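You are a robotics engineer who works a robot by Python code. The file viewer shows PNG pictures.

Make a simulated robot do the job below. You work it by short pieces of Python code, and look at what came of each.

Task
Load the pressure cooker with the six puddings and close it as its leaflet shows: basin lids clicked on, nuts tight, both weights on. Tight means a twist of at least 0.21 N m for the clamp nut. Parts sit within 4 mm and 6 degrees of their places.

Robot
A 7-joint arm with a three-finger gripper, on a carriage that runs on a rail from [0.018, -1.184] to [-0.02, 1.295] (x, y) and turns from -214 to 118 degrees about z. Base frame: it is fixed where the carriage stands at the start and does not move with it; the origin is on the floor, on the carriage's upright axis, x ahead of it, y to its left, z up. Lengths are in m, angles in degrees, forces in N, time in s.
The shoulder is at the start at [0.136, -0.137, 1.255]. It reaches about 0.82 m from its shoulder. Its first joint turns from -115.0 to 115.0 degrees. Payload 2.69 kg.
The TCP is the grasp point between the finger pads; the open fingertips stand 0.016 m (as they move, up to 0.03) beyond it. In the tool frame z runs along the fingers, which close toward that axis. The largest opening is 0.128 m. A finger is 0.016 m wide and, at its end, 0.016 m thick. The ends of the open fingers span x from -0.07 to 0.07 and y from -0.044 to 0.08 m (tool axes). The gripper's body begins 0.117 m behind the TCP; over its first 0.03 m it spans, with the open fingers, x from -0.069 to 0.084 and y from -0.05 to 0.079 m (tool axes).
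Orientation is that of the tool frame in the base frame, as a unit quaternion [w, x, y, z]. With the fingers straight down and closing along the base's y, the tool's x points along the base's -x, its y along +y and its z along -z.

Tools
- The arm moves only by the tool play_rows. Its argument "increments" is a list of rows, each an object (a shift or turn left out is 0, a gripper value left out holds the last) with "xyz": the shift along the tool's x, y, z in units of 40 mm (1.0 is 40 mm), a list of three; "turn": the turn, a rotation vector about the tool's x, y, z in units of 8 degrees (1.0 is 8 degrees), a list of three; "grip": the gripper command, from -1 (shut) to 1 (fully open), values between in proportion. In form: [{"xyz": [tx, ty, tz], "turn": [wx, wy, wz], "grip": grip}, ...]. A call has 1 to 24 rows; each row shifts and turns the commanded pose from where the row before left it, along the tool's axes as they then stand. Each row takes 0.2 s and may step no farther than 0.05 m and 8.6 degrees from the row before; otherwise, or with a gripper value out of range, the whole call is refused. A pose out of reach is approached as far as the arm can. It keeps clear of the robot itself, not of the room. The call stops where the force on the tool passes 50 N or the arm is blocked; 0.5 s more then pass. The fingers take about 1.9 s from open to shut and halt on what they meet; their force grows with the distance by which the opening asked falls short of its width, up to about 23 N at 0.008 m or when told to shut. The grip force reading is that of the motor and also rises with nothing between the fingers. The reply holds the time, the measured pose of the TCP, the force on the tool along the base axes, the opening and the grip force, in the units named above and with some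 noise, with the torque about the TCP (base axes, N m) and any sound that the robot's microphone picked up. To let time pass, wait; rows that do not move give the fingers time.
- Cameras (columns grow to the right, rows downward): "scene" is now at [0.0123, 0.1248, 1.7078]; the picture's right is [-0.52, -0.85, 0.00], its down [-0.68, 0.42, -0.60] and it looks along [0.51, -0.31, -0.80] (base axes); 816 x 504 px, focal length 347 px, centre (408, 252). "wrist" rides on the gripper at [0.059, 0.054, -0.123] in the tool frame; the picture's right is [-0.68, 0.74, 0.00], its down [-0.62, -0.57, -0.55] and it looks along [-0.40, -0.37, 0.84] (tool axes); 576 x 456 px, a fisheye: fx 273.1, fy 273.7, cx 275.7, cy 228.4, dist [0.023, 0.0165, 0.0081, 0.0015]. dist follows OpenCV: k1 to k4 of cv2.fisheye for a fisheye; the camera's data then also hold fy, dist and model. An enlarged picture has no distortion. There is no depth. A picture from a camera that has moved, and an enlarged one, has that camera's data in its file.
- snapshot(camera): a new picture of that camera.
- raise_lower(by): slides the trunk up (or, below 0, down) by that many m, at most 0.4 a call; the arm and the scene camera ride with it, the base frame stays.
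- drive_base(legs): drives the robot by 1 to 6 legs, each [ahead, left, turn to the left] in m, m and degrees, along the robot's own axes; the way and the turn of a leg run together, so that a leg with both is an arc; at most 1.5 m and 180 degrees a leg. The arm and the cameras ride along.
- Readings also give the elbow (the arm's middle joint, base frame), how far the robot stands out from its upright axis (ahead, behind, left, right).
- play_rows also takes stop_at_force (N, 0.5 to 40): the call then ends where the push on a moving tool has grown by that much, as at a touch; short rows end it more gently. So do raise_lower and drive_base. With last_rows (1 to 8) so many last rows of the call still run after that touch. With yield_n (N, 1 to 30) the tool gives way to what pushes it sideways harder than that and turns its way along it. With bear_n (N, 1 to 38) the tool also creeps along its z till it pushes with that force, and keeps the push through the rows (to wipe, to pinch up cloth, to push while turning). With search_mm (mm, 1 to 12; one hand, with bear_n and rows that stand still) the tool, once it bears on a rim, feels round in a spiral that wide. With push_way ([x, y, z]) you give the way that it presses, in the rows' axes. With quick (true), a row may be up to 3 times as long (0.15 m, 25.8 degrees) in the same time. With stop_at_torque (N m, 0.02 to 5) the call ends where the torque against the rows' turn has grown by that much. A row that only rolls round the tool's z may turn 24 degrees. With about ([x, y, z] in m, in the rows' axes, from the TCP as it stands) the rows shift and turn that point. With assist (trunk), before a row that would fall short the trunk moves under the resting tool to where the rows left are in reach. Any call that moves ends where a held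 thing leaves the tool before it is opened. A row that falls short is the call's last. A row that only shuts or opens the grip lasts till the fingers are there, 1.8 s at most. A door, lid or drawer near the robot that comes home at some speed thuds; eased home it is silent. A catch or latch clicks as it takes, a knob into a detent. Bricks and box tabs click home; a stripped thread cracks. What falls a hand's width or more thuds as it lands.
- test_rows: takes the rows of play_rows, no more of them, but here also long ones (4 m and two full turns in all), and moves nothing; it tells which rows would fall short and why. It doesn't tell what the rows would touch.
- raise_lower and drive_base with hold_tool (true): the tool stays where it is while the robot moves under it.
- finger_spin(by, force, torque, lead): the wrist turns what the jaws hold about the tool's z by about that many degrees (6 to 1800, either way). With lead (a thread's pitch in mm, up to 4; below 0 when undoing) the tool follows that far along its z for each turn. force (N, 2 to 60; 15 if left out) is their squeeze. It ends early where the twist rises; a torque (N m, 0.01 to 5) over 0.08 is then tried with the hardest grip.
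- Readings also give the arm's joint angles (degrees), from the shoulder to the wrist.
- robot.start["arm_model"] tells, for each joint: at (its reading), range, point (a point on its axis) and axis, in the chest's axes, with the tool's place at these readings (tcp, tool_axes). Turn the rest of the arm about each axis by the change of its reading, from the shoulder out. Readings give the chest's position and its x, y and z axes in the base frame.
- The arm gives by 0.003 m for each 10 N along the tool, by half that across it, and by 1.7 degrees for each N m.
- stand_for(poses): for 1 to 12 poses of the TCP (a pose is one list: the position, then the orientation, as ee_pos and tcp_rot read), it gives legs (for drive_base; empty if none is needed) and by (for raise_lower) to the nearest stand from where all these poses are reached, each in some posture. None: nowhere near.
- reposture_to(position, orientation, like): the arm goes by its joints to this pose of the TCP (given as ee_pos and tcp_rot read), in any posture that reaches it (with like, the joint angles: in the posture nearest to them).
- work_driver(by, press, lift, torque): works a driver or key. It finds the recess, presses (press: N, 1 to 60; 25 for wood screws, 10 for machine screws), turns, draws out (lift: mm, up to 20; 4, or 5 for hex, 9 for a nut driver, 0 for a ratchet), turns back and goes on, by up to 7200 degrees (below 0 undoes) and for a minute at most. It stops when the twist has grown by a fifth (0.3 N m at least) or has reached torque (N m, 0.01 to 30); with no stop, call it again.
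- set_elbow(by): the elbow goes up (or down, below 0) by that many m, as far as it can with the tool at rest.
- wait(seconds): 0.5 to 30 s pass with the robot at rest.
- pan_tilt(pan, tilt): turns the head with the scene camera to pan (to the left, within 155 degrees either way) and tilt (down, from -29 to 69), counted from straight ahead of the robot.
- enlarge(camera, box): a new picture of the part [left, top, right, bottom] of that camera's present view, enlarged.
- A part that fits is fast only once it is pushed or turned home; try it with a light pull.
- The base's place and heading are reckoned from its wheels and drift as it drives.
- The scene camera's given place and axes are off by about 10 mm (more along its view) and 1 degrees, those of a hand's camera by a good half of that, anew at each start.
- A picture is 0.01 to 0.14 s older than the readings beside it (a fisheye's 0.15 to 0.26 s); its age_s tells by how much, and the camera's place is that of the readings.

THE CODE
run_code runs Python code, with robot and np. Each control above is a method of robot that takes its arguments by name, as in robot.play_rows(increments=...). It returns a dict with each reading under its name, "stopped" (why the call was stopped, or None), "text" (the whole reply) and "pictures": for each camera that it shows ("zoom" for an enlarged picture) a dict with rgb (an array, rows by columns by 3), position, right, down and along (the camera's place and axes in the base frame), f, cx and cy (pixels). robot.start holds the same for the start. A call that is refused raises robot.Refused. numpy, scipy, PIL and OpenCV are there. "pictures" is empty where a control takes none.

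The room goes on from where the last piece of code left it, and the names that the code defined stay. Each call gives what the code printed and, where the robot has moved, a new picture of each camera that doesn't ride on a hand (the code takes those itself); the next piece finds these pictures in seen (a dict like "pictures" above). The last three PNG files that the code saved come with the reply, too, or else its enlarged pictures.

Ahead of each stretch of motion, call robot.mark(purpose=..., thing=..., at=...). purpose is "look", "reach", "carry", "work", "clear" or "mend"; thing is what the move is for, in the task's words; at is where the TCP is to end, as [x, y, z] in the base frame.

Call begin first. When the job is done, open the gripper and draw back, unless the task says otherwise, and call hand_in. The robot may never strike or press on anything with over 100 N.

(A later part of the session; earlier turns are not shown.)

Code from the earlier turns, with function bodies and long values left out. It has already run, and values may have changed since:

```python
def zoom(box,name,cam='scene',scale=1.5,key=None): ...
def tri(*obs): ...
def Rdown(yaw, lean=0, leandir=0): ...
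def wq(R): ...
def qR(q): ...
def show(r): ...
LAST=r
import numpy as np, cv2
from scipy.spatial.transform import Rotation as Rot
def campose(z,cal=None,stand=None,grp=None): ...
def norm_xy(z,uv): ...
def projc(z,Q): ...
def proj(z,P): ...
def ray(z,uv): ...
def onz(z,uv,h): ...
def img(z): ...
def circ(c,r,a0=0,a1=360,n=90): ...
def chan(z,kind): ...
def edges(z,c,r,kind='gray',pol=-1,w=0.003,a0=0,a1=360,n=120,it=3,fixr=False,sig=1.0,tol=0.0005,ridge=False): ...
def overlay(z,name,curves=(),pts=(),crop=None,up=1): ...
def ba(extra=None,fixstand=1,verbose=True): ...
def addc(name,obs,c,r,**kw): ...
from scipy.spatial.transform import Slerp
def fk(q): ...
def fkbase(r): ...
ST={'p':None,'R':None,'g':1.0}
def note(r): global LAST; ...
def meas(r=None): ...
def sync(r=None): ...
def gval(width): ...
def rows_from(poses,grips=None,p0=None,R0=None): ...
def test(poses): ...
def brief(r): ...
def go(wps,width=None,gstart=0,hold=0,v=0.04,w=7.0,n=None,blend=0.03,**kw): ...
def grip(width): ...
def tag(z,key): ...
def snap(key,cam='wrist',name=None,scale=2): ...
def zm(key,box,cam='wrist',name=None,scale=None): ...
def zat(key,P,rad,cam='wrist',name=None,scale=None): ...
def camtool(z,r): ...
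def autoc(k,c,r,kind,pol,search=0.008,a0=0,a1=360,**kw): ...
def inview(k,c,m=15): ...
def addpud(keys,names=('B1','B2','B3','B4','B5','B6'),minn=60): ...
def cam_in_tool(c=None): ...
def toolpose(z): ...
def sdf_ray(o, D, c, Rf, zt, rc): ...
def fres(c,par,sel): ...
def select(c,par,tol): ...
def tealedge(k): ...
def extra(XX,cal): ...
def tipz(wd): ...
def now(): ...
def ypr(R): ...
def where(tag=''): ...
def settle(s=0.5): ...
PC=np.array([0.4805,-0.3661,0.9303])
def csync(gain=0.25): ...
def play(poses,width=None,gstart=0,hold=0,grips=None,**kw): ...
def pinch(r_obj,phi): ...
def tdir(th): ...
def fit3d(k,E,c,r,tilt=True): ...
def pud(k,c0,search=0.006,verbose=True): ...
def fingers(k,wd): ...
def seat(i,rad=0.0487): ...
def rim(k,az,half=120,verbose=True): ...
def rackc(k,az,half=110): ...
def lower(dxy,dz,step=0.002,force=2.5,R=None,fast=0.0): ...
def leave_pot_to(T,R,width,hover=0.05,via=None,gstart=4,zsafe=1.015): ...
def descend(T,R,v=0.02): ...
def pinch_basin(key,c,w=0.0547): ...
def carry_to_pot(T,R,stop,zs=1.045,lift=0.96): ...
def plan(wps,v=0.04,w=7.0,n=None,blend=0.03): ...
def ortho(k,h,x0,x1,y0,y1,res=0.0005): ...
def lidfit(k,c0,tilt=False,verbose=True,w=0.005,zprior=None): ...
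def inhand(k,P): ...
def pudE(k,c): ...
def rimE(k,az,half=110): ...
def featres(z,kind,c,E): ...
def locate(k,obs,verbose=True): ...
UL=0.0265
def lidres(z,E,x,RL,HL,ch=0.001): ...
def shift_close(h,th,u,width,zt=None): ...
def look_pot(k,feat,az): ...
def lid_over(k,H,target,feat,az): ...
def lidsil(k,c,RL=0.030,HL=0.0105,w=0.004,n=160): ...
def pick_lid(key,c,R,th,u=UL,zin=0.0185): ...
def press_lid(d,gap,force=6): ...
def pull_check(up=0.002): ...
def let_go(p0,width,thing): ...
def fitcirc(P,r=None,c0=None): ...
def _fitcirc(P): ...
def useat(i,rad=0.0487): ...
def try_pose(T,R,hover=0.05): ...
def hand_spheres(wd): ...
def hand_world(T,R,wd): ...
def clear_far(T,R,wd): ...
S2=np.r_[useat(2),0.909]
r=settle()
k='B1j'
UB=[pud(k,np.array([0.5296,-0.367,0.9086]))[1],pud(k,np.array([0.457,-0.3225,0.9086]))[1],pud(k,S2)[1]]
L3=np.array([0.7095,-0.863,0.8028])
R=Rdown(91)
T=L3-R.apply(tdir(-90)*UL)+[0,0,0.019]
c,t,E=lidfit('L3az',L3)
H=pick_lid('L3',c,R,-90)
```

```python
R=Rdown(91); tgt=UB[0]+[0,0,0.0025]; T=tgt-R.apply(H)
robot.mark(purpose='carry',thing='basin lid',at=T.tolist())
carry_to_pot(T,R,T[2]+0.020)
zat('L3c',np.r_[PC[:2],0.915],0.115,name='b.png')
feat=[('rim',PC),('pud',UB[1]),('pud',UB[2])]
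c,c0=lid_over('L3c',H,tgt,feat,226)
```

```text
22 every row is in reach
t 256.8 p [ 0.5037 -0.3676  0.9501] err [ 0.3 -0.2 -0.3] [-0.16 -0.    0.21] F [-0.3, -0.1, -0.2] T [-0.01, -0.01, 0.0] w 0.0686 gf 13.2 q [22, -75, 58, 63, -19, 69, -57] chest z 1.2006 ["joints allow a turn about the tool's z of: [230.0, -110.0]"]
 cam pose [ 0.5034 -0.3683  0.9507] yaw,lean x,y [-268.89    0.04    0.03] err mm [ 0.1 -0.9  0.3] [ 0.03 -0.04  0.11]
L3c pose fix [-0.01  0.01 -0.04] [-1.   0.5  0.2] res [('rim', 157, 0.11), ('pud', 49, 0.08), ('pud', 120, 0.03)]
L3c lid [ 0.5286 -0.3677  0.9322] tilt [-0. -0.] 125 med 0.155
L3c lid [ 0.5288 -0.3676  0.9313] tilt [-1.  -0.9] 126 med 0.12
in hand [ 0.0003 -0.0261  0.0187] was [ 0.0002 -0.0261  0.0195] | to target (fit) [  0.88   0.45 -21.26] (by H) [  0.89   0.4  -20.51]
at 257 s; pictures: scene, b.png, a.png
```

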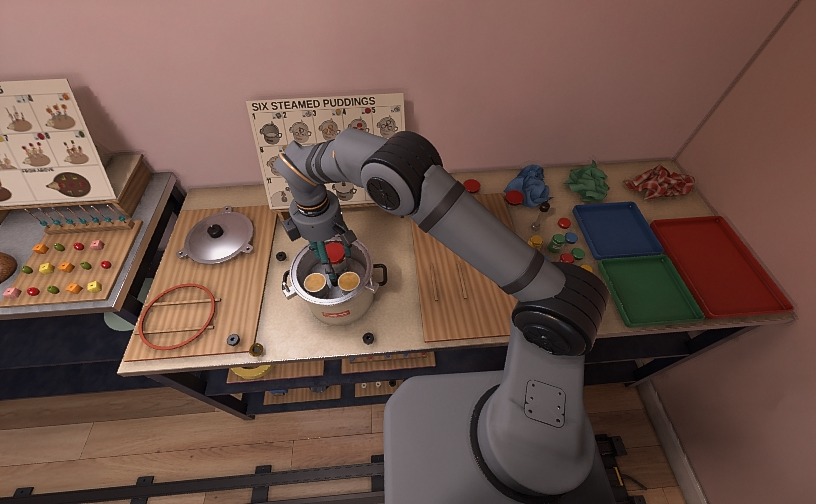

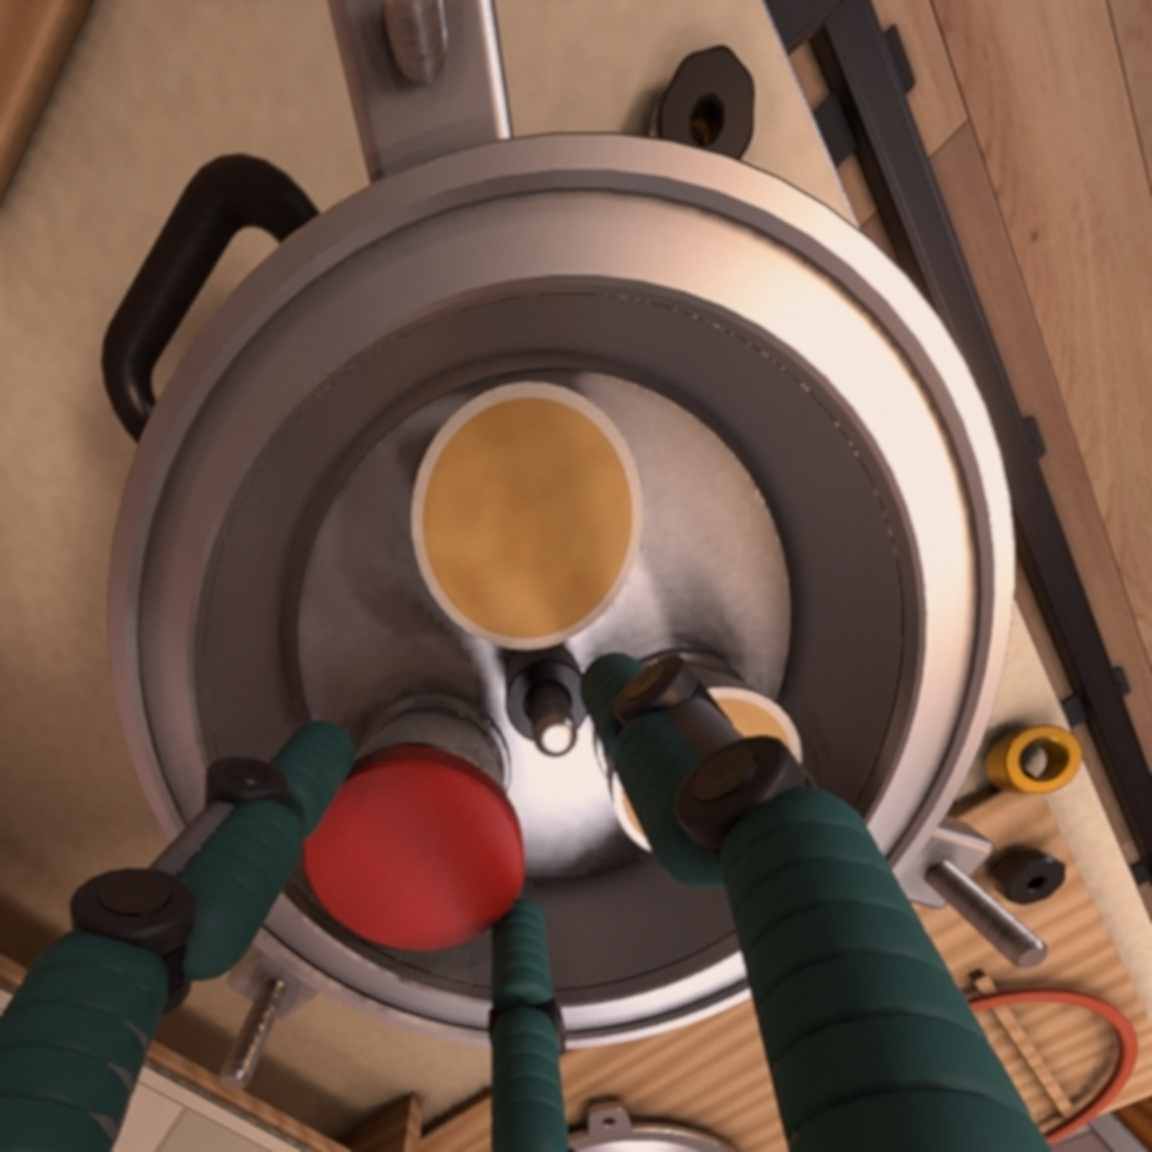

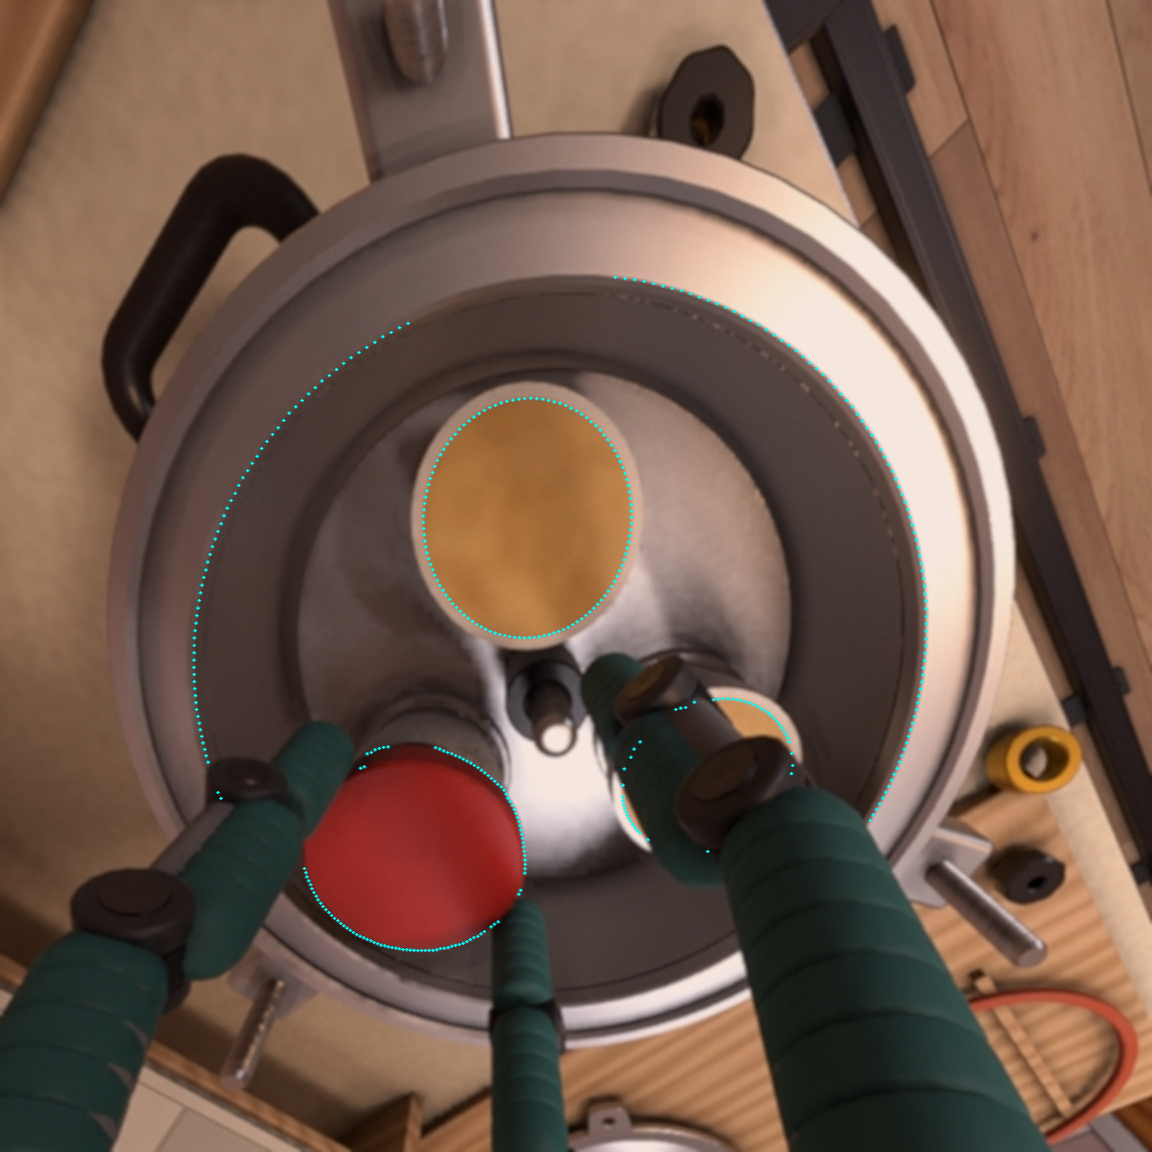

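```python
csync(); d=tgt-c0
go([(ST['p']+[d[0],d[1],d[2]+0.0105],ST['R'])],n=3,hold=1); settle()
zat('L3d',np.r_[PC[:2],0.915],0.115)
feat=[('rim',PC),('pud',UB[2])]
c,c0=lid_over('L3d',H,tgt,feat,226)
```

```text
t 258.3 p [ 0.5051 -0.369   0.9402] err [ 0.8 -1.1 -0.5] [-0.17  0.01  0.19] F [0.5, -0.9, -1.0] T [0.03, 0.01, 0.02] w 0.0686 gf 13.0 q [22, -75, 60, 63, -19, 68, -57] chest z 1.2006 ["joints allow a turn about the tool's z of: [230.0, -110.0]"]
L3d pose fix [ 0.    0.   -0.02] [0.2 0.7 1.5] res [('rim', 152, 0.09), ('pud', 120, 0.03)]
L3d lid [ 0.5305 -0.3675  0.9212] tilt [-0. -0.] 126 med 0.081
L3d lid [ 0.5306 -0.3673  0.9205] tilt [-1.   0.1] 123 med 0.064
in hand [ 0.0001 -0.0263  0.019 ] was [ 0.0002 -0.0261  0.0195] | to target (fit) [ -0.96   0.34 -10.26] (by H) [-0.84  0.44 -9.78]
at 259 s; pictures: scene, a.png
```

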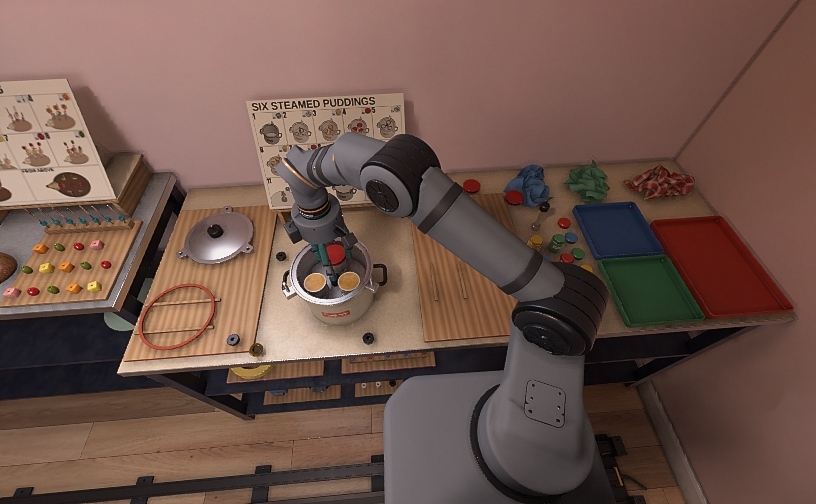

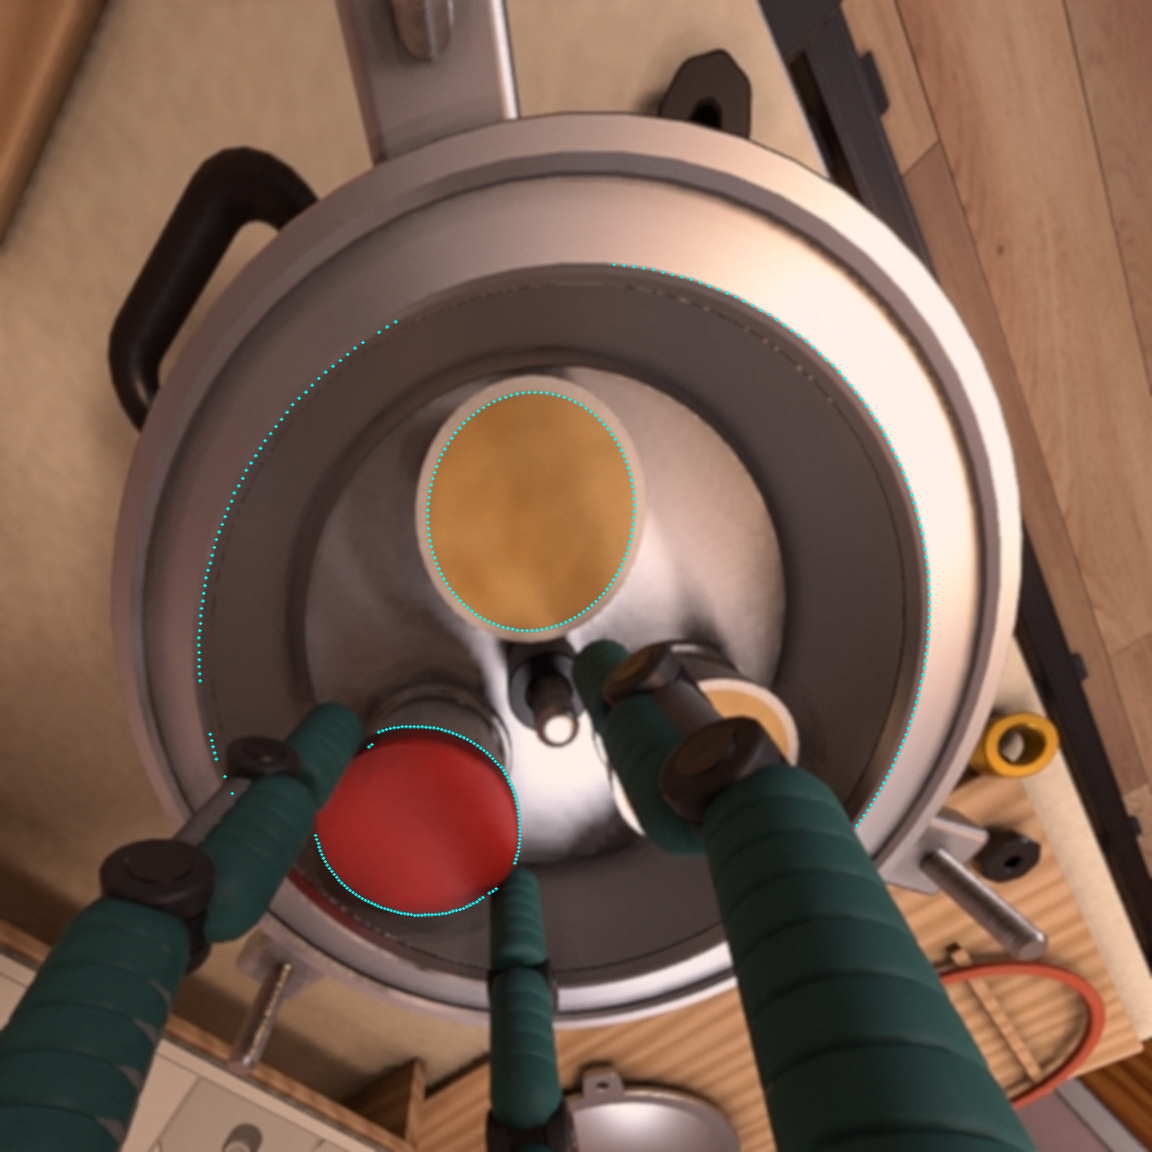

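```python
s=press_lid(np.array([-0.0004,0.0004]),0.0130); print('snap',s)
zat('L3e',np.r_[PC[:2],0.915],0.115)
c,c0=lid_over('L3e',H,tgt,[('rim',PC)],226); pud('L3e',UB[2])
if s:
    p0,f=pull_check()
```

```text
t 261.6 p [ 0.5051 -0.3669  0.929 ] err [1.5 1.3 5.3] [ 0.01 -0.31  0.24] F [0.9, 0.1, 0.7] T [-0.03, -0.08, 0.0] w 0.0686 gf 13.8 q [22, -76, 61, 63, -18, 66, -55] chest z 1.2006 ["joints allow a turn about the tool's z of: [230.0, -110.0]", 'heard: snap', "stopped in row 11: the force on the tool changed by as much as was asked; the commanded pose now lies on the row's line, as far along as the tool got"]
STOPPED stopped in row 11: the force on the tool changed by as much as was asked; the commanded pose now lies on the row's line, as far along as the tool got
t 262.1 p [ 0.5051 -0.3669  0.929 ] err [ 1.9 -0.4 -1.2] [ 0.   -0.15  0.23] F [-0.1, -0.3, 0.2] T [-0.01, -0.08, 0.01] w 0.0686 gf 13.2 q [22, -76, 61, 63, -18, 66, -55] chest z 1.2006 ['mean force: [0.1, -0.02, 0.54]']
snap True
L3e pose fix [-0. -0. -0.] [ 0.7 -1.  -0.5] res [('rim', 161, 0.08)]
L3e lid [ 0.5309 -0.3666  0.9098] tilt [-0.  0.] 121 med 0.104
L3e lid [ 0.5308 -0.3666  0.9098] tilt [-0.2  0.5] 123 med 0.093
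in hand [-0.0003 -0.0268  0.0201] was [ 0.0002 -0.0261  0.0195] | to target (fit) [-1.35 -0.55  1.1 ] (by H) [-0.69 -0.03  0.45]
L3e level [ 0.4554 -0.4059  0.9085] 24.2 120 | sized [ 0.4554 -0.4059  0.9091] 0.022 | free [ 0.4554 -0.4059  0.9092] [0.6 0.1] 0.02 | in hand [0.0376 0.0494 0.0204]
t 262.6 p [ 0.5044 -0.3686  0.9305] err [ 1.2 -2.1 -1.7] [ 0.   -0.15  0.07] F [0.4, -0.3, -1.3] T [-0.01, -0.01, -0.01] w 0.0686 gf 13.0 q [22, -76, 61, 63, -18, 66, -56] chest z 1.2006 ["joints allow a turn about the tool's z of: [230.0, -110.0]"]
pull: mean force [0.09, 0.22, -1.04] (basin + lid weigh about 1.1 N)
at 263 s; pictures: scene, a.png
```

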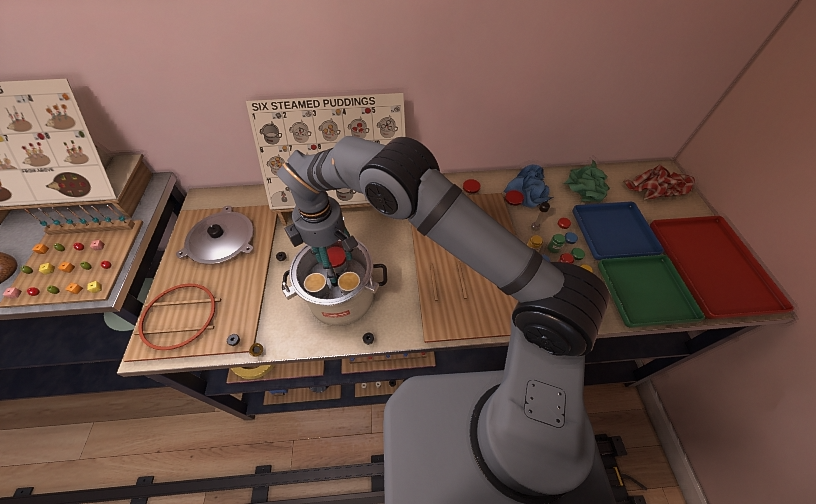

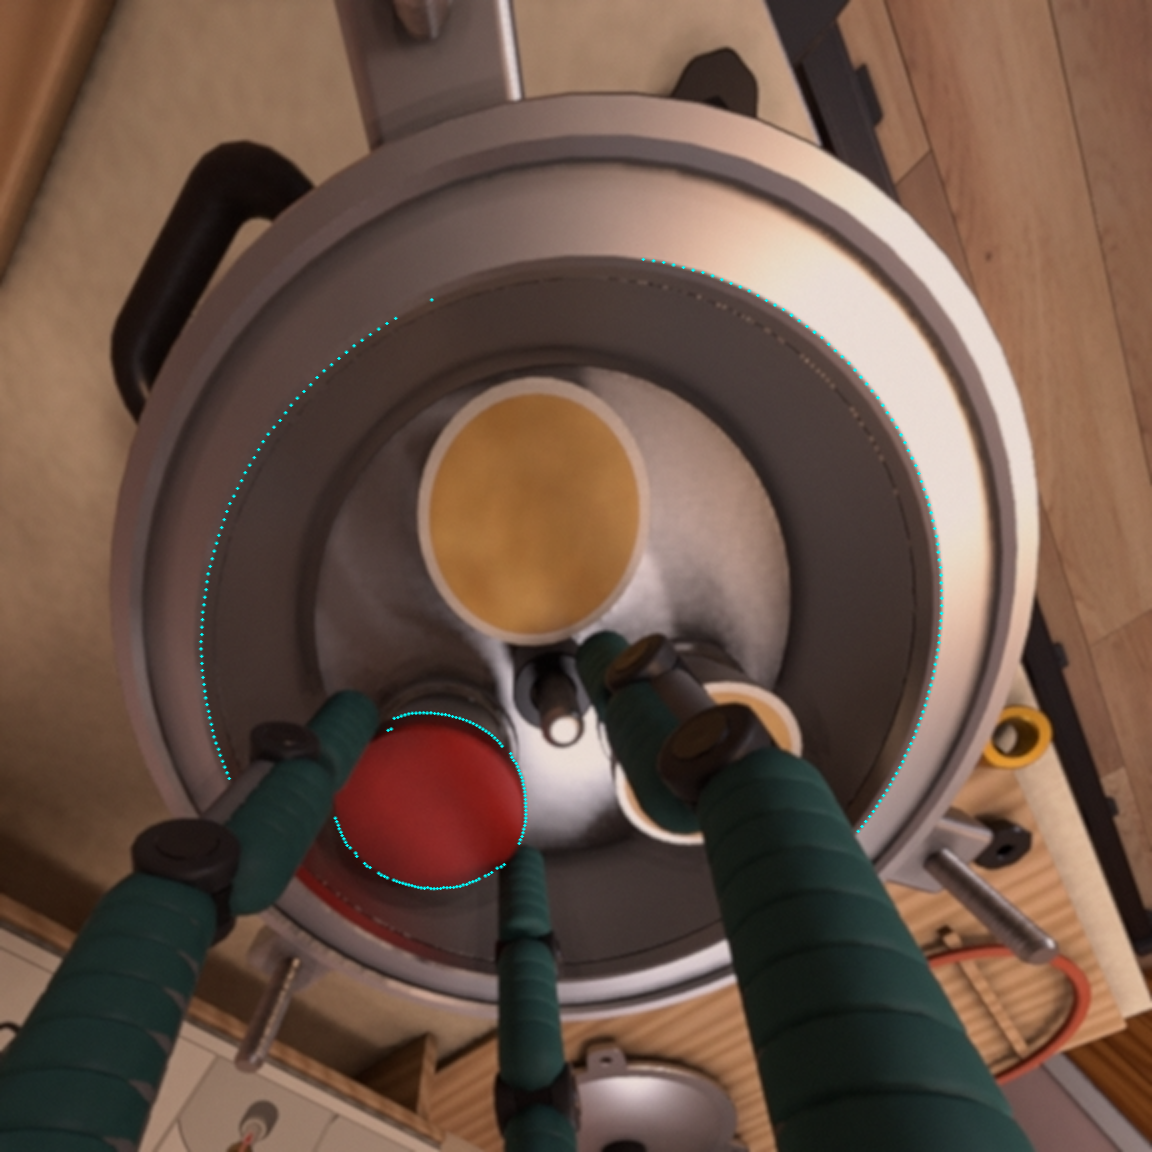

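```python
let_go(p0+[0,0.0008,0],0.081,'basin lid')
k='L3f'; zat(k,np.r_[PC[:2],0.915],0.115)
look_pot(k,[('rim',PC)],226); UL0=lidfit(k,tgt)[0]; pud(k,UB[2])
L1=np.array([0.880,-0.8003,0.7905])
def lean_lid(c,th,az,w=0.070,depth=0.0015,fwd=0.0):
    """pose whose A and B fingertips stand on the lid's diameter"""
    R=Rdown(az+30,th,az); tip=tdir(30)*(w/2+0.008)*0.5+[0,0,tipz(w)-0.008]
    T=c-[0,0,depth]+tdir(az)*fwd-R.apply(tip); return T,R,R.inv().apply(c-T)
T1,R1,HT=lean_lid(L1,39,-5); a1=R1.apply([0,0,1.]); print(T1,HT,HT@tdir(30),clear_far(T1,R1,0.086))
csync(); p0=ST['p'].copy(); R0=ST['R']
Rm=Slerp([0,1],Rot.concatenate([R0,R1]))([0.45])[0]
p=plan([(np.r_[p0[:2],1.015],None),(np.array([0.63,-0.57,1.015]),Rm),(T1-0.13*a1,R1),(T1-0.05*a1,R1)],blend=0.035)
cl=np.array([clear_far(q,R,0.086) for q,R in p]); print(len(p),cl.min(0)); t=test(p+[(T1,R1)]); print(t)
assert t.startswith('every') and cl.min()>15
robot.mark(purpose='reach',thing='basin lid behind the board',at=T1.tolist())
play(p,width=0.086,gstart=3); settle(); where()
snap('L1b','wrist','a.png'); zat('L1bz',L1,0.07,name='b.png'); c,t,E=lidfit('L1bz',L1); lidfit('L1bz',L1,tilt=True)
zat('L2v3',np.array([0.812,-0.95,0.793]),0.10,name='c.png')
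```

```text
t 265.1 p [ 0.5025 -0.3669  0.9299] err [-0.7 -1.2 -0.3] [-0.    0.34  0.07] F [0.5, 0.8, 0.4] T [-0.03, 0.01, -0.02] w 0.0811 gf 0.1 q [22, -75, 61, 63, -18, 66, -56] chest z 1.2006 ['mean force: [-0.06, -0.07, 0.09]', "joints allow a turn about the tool's z of: [230.0, -110.0]"]
L3f pose fix [ 0.  0. -0.] [-0.  -0.8  0.8] res [('rim', 150, 0.08)]
L3f lid [ 0.5301 -0.3655  0.9112] tilt [-0. -0.] 160 med 0.122
L3f level [ 0.4552 -0.4063  0.9085] 24.11 120 | sized [ 0.4552 -0.4063  0.9086] 0.022 | free [ 0.4551 -0.4063  0.9086] [-1.5  0.2] 0.018 | in hand [0.0398 0.0494 0.0214]
[ 0.8836 -0.8006  0.8187] [0.0178 0.0103 0.0197] 0.02055601941342535 [159.4  12.8   9.6]
19 [82.4 44.1 24.9]
every row is in reach
t 269.4 p [ 0.8527 -0.8008  0.8574] err [ 0.5 -2.9 -0.2] [-0.05  0.14 -0.16] F [0.1, -0.1, -0.1] T [0.01, 0.03, -0.01] w 0.0855 gf 0.0 q [44, -47, 85, 43, -22, 17, -11] chest z 1.1992 ["joints allow a turn about the tool's z of: [200.0, -300.0]"]
 cam pose [ 0.8521 -0.7989  0.8565] yaw,lean x,y [19.02 35.75 -3.09] err mm [-0.1 -1.  -1.1] [ 0.21  0.2  -0.18]
L1bz lid [ 0.8795 -0.8007  0.7914] tilt [ 0. -0.] 160 med 0.052
L1bz lid [ 0.8794 -0.8007  0.7914] tilt [ 0. -0.] 160 med 0.053
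at 270 s; pictures: scene, a.png, b.png, c.png
```

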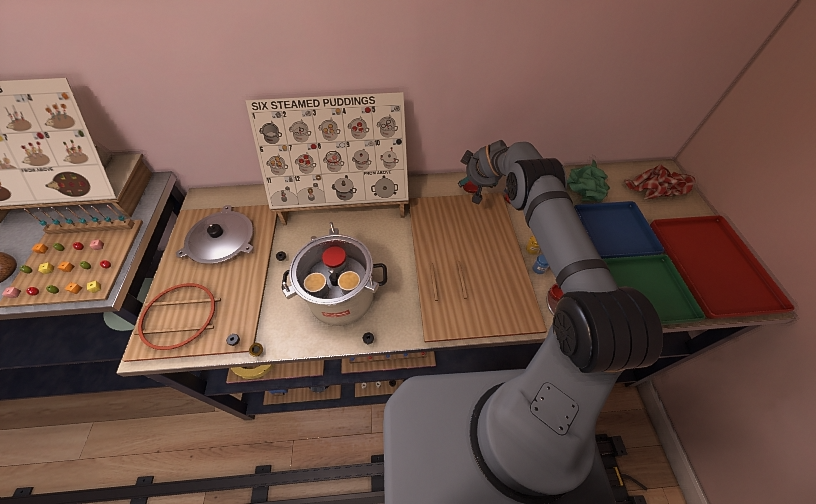

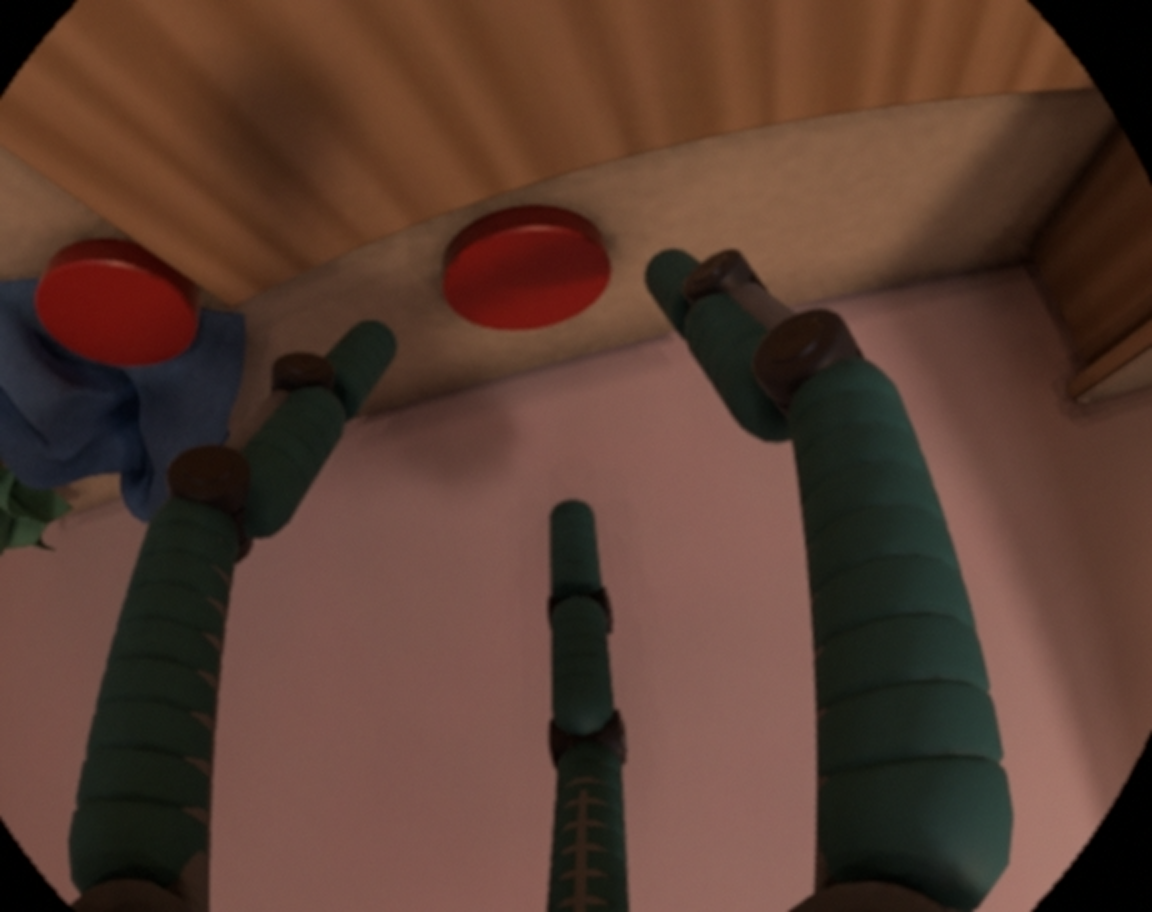

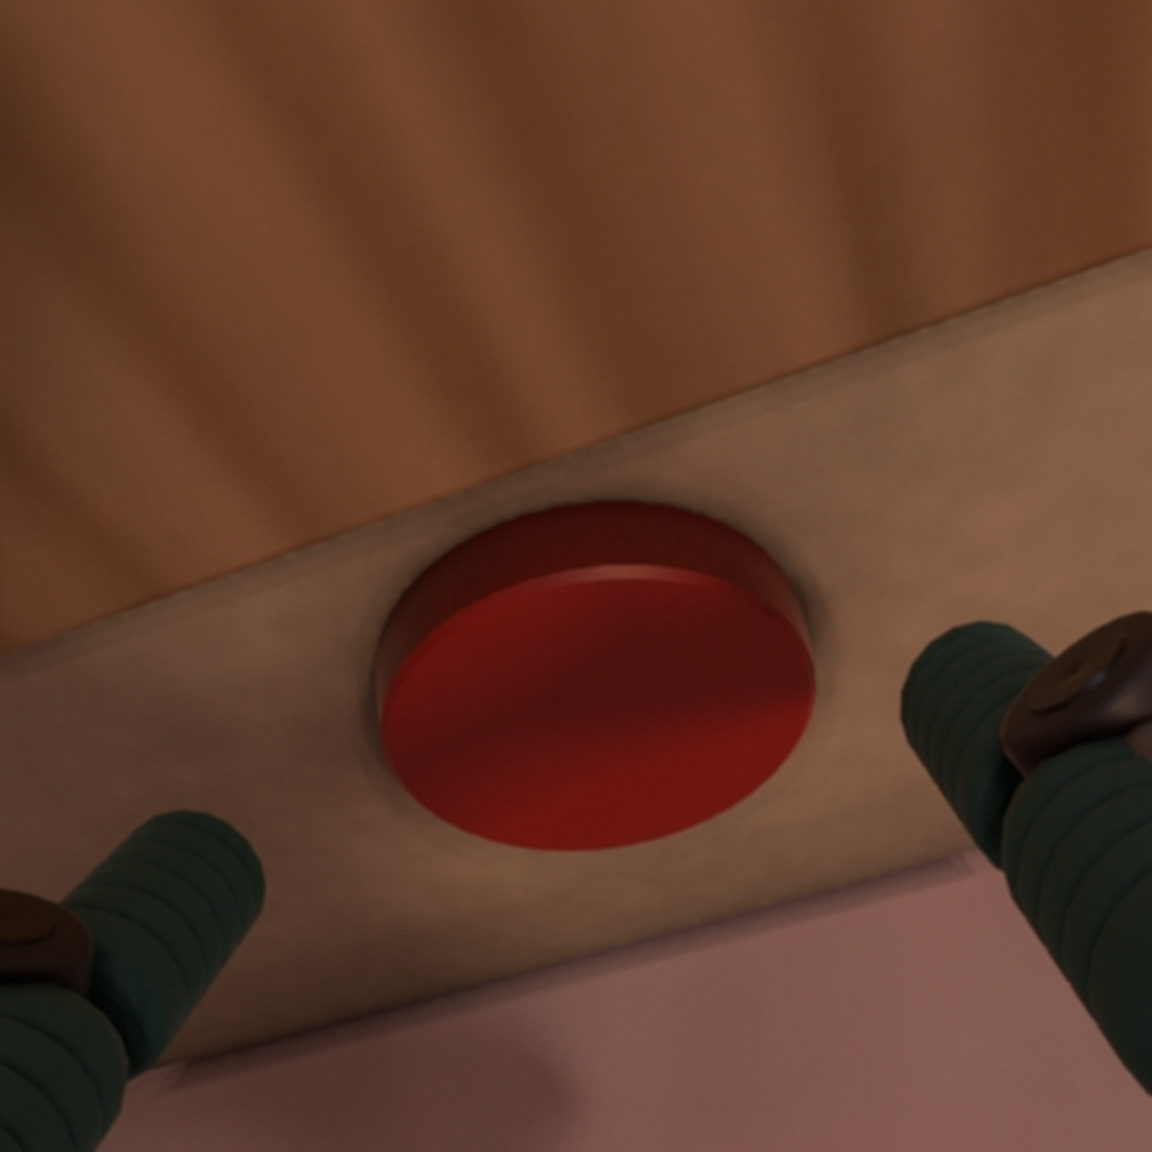

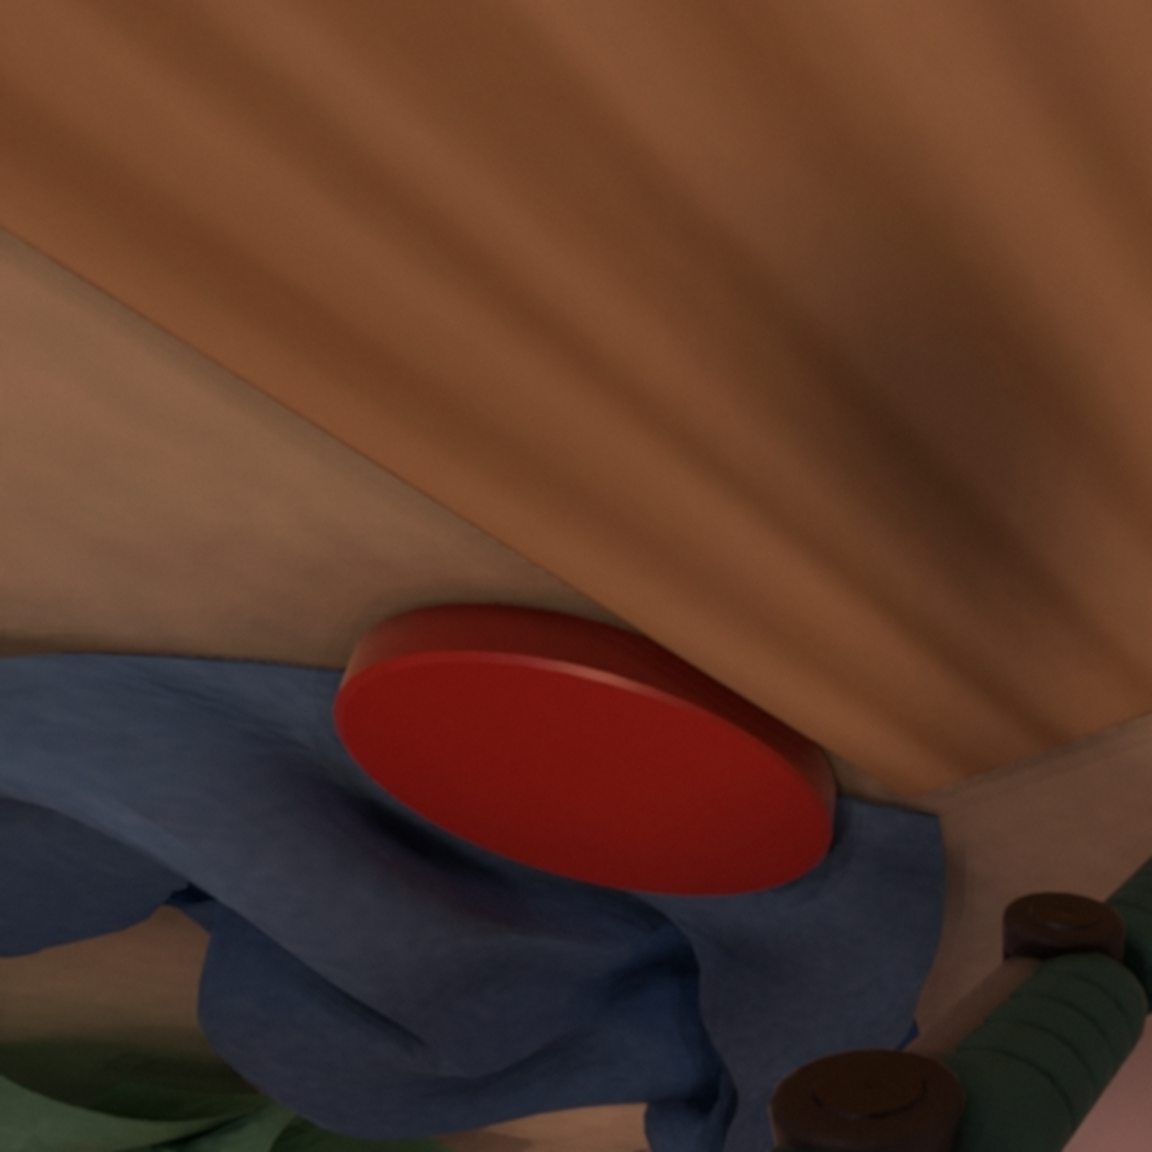

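```python
h=inhand('L1bz',c); csync(); R=ST['R']
T=ST['p']+R.apply(h-HT)
p=plan([(T-0.02*a1+[0,0,0.002],R),(T+[0,0,0.005],R)],v=0.018,blend=0.01); t=test(p); print(len(p),t,T)
play(p); settle()
zat('L1c',L1,0.065,name='b.png'); c,t,E=lidfit('L1c',L1); h=inhand('L1c',c); d=ST['R'].apply(h-HT); print('to go',d*1000, 'u,v,z',h@tdir(30),h@tdir(120),h[2])
```

```text
4 every row is in reach [ 0.8833 -0.8011  0.8197]
t 271.1 p [ 0.8843 -0.8028  0.8245] err [ 1.  -1.7 -0.2] [-0.1   0.09 -0.12] F [0.0, -0.4, -0.7] T [0.0, 0.02, -0.02] w 0.0855 gf 0.1 q [26, -24, 95, 28, -10, 21, -29] chest z 1.1993 ["joints allow a turn about the tool's z of: [230.0, -140.0]"]
L1c lid [ 0.879  -0.8005  0.7905] tilt [0. 0.] 155 med 0.053
to go [ 0.4148  0.0073 -5.9891] u,v,z 0.02399976069613254 3.8744226515523746e-05 0.024588339072414644
at 272 s; pictures: scene, b.png
```

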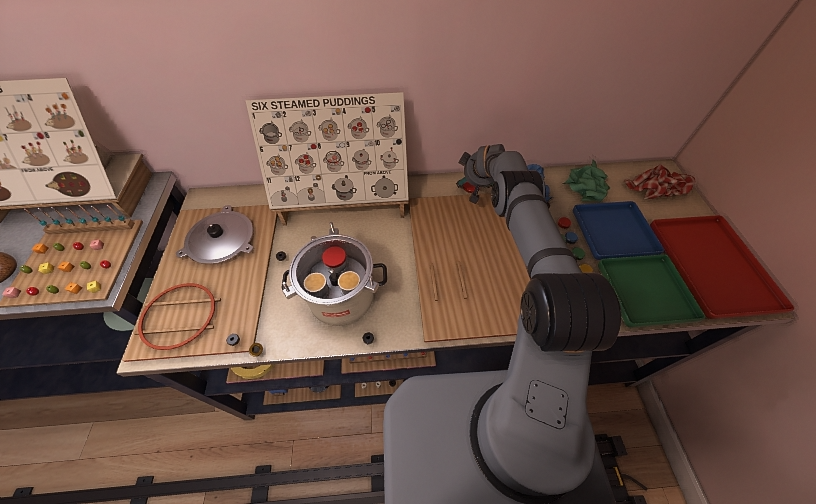

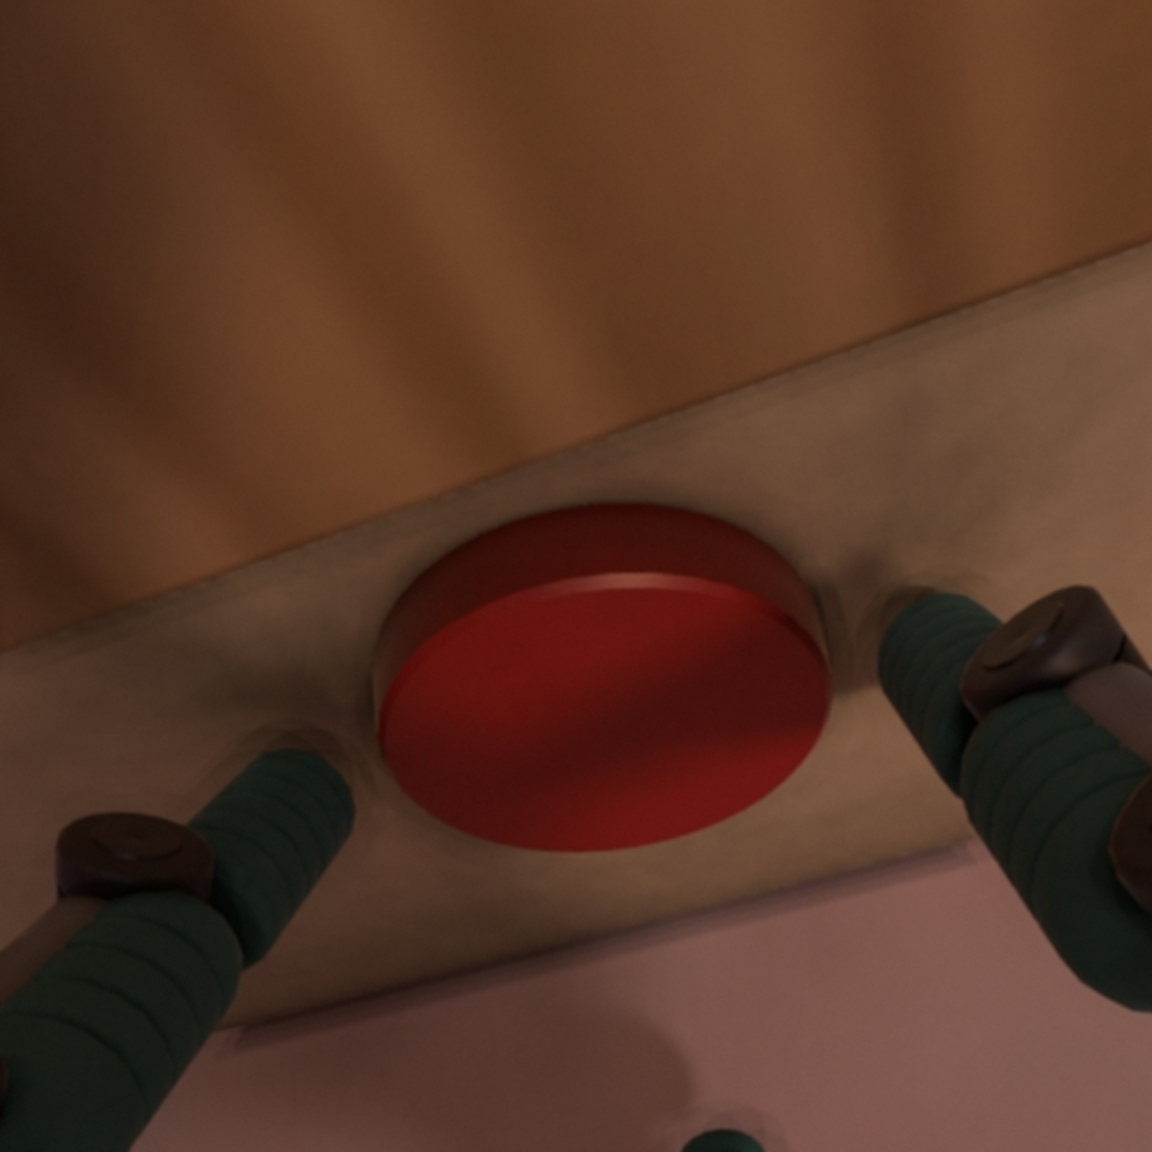

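```python
csync(); r=lower(d[:2],0.0062,step=0.0016,force=2.5); r=settle(); brief(r)
zat('L1d',L1,0.065); c,t,E=lidfit('L1d',L1); h=inhand('L1d',c); d=ST['R'].apply(h-HT); print('to go',d*1000)
assert abs(d[2])<0.002 and abs(d[1])<0.002
grip(0.064); settle(); print('w',LAST['grip_width'],'gf',LAST['gripper_force'],LAST['ft_force'],LAST['mean force'])
zat('L1e',L1,0.065,name='b.png'); c,t,E=lidfit('L1e',L1); h=inhand('L1e',c); lidfit('L1e',L1,tilt=True); print('off',ST['R'].apply(h-HT)*1000)
```

```text
t 273.0 p [ 0.8832 -0.8026  0.822 ] err [ 0.5 -1.8  3.5] [-0.04  0.09  0.02] F [-0.7, -0.6, 1.7] T [-0.03, 0.02, 0.0] w 0.0855 gf 0.1 q [25, -22, 95, 28, -9, 21, -30] chest z 1.1992 ["joints allow a turn about the tool's z of: [230.0, -140.0]", "stopped in row 4: the force on the tool changed by as much as was asked; the commanded pose now lies on the row's line, as far along as the tool got"]
STOPPED stopped in row 4: the force on the tool changed by as much as was asked; the commanded pose now lies on the row's line, as far along as the tool got
t 273.6 p [ 0.8833 -0.8026  0.822 ] err [ 0.  -1.6  0.2] [-0.09  0.15 -0.08] F [-0.4, -0.1, 0.8] T [-0.02, -0.02, 0.0] w 0.0855 gf 0.1 q [25, -22, 95, 28, -9, 21, -30] chest z 1.1992 ['mean force: [0.07, 0.1, 0.64]']
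L1d lid [ 0.88   -0.8     0.7909] tilt [-0. -0.] 156 med 0.044
to go [ 0.2752  0.6197 -2.6912]
Traceback (most recent call last):
  File "code104", line 3, in <module>
    assert abs(d[2])<0.002 and abs(d[1])<0.002
           ^^^^^^^^^^^^^^^^^^^^^^^^^^^^^^^^^^^
AssertionError
at 274 s; pictures: scene, 659_zoom.png
```

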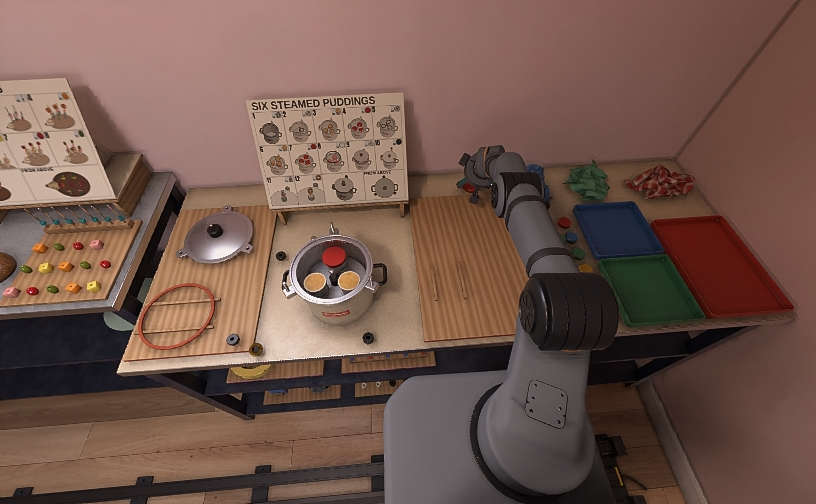

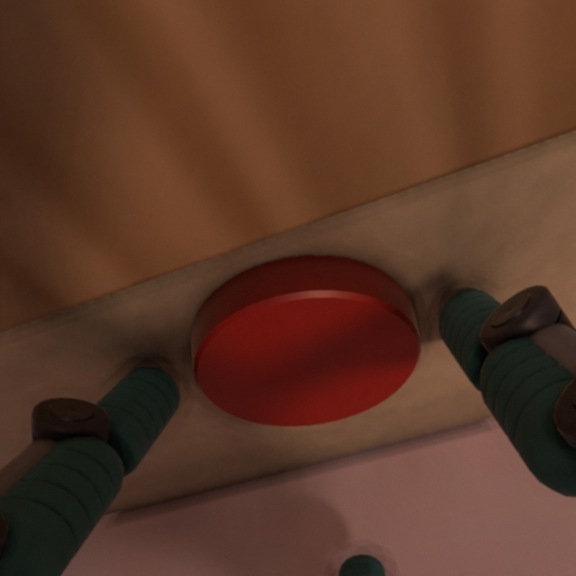

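```python
csync(); p0=ST['p'].copy(); R=ST['R']; q=p0+[-0.0025,0.0007,0]
ST['g']=gval(0.064)
play([(p0+[-0.001,0.0003,0.0003],R),(q,R),(q,R),(q,R),(q,R)],grips=[gval(0.064),None,None,None,None]); settle()
print('w',LAST['grip_width'],'gf',LAST['gripper_force'],LAST['ft_force'],LAST['mean force'])
zat('L1e',L1,0.065,name='b.png'); c,t,E=lidfit('L1e',L1); h=inhand('L1e',c); lidfit('L1e',L1,tilt=True); print('off',ST['R'].apply(h-HT)*1000,h)
```

```text
t 274.9 p [ 0.8819 -0.8004  0.822 ] err [ 1.  -0.1  0.2] [-0.07 -0.08 -0.04] F [-0.2, -0.6, -0.3] T [0.0, 0.0, 0.0] w 0.0706 gf 13.6 q [27, -25, 95, 29, -11, 20, -28] chest z 1.1992 ['mean force: [0.1, 0.08, 0.03]', "joints allow a turn about the tool's z of: [230.0, -140.0]"]
w 0.0706 gf 13.4 [-0.1, 0.5, -0.2] [0.4, 0.16, 0.06]
L1e lid [ 0.8782 -0.7998  0.7902] tilt [-0. -0.] 150 med 0.043
L1e lid [ 0.8784 -0.7998  0.7901] tilt [-0.1 -0. ] 150 med 0.047
off [ 1.9252 -0.2513 -2.0625] [0.0177 0.0101 0.0225]
at 275 s; pictures: scene, b.png
```

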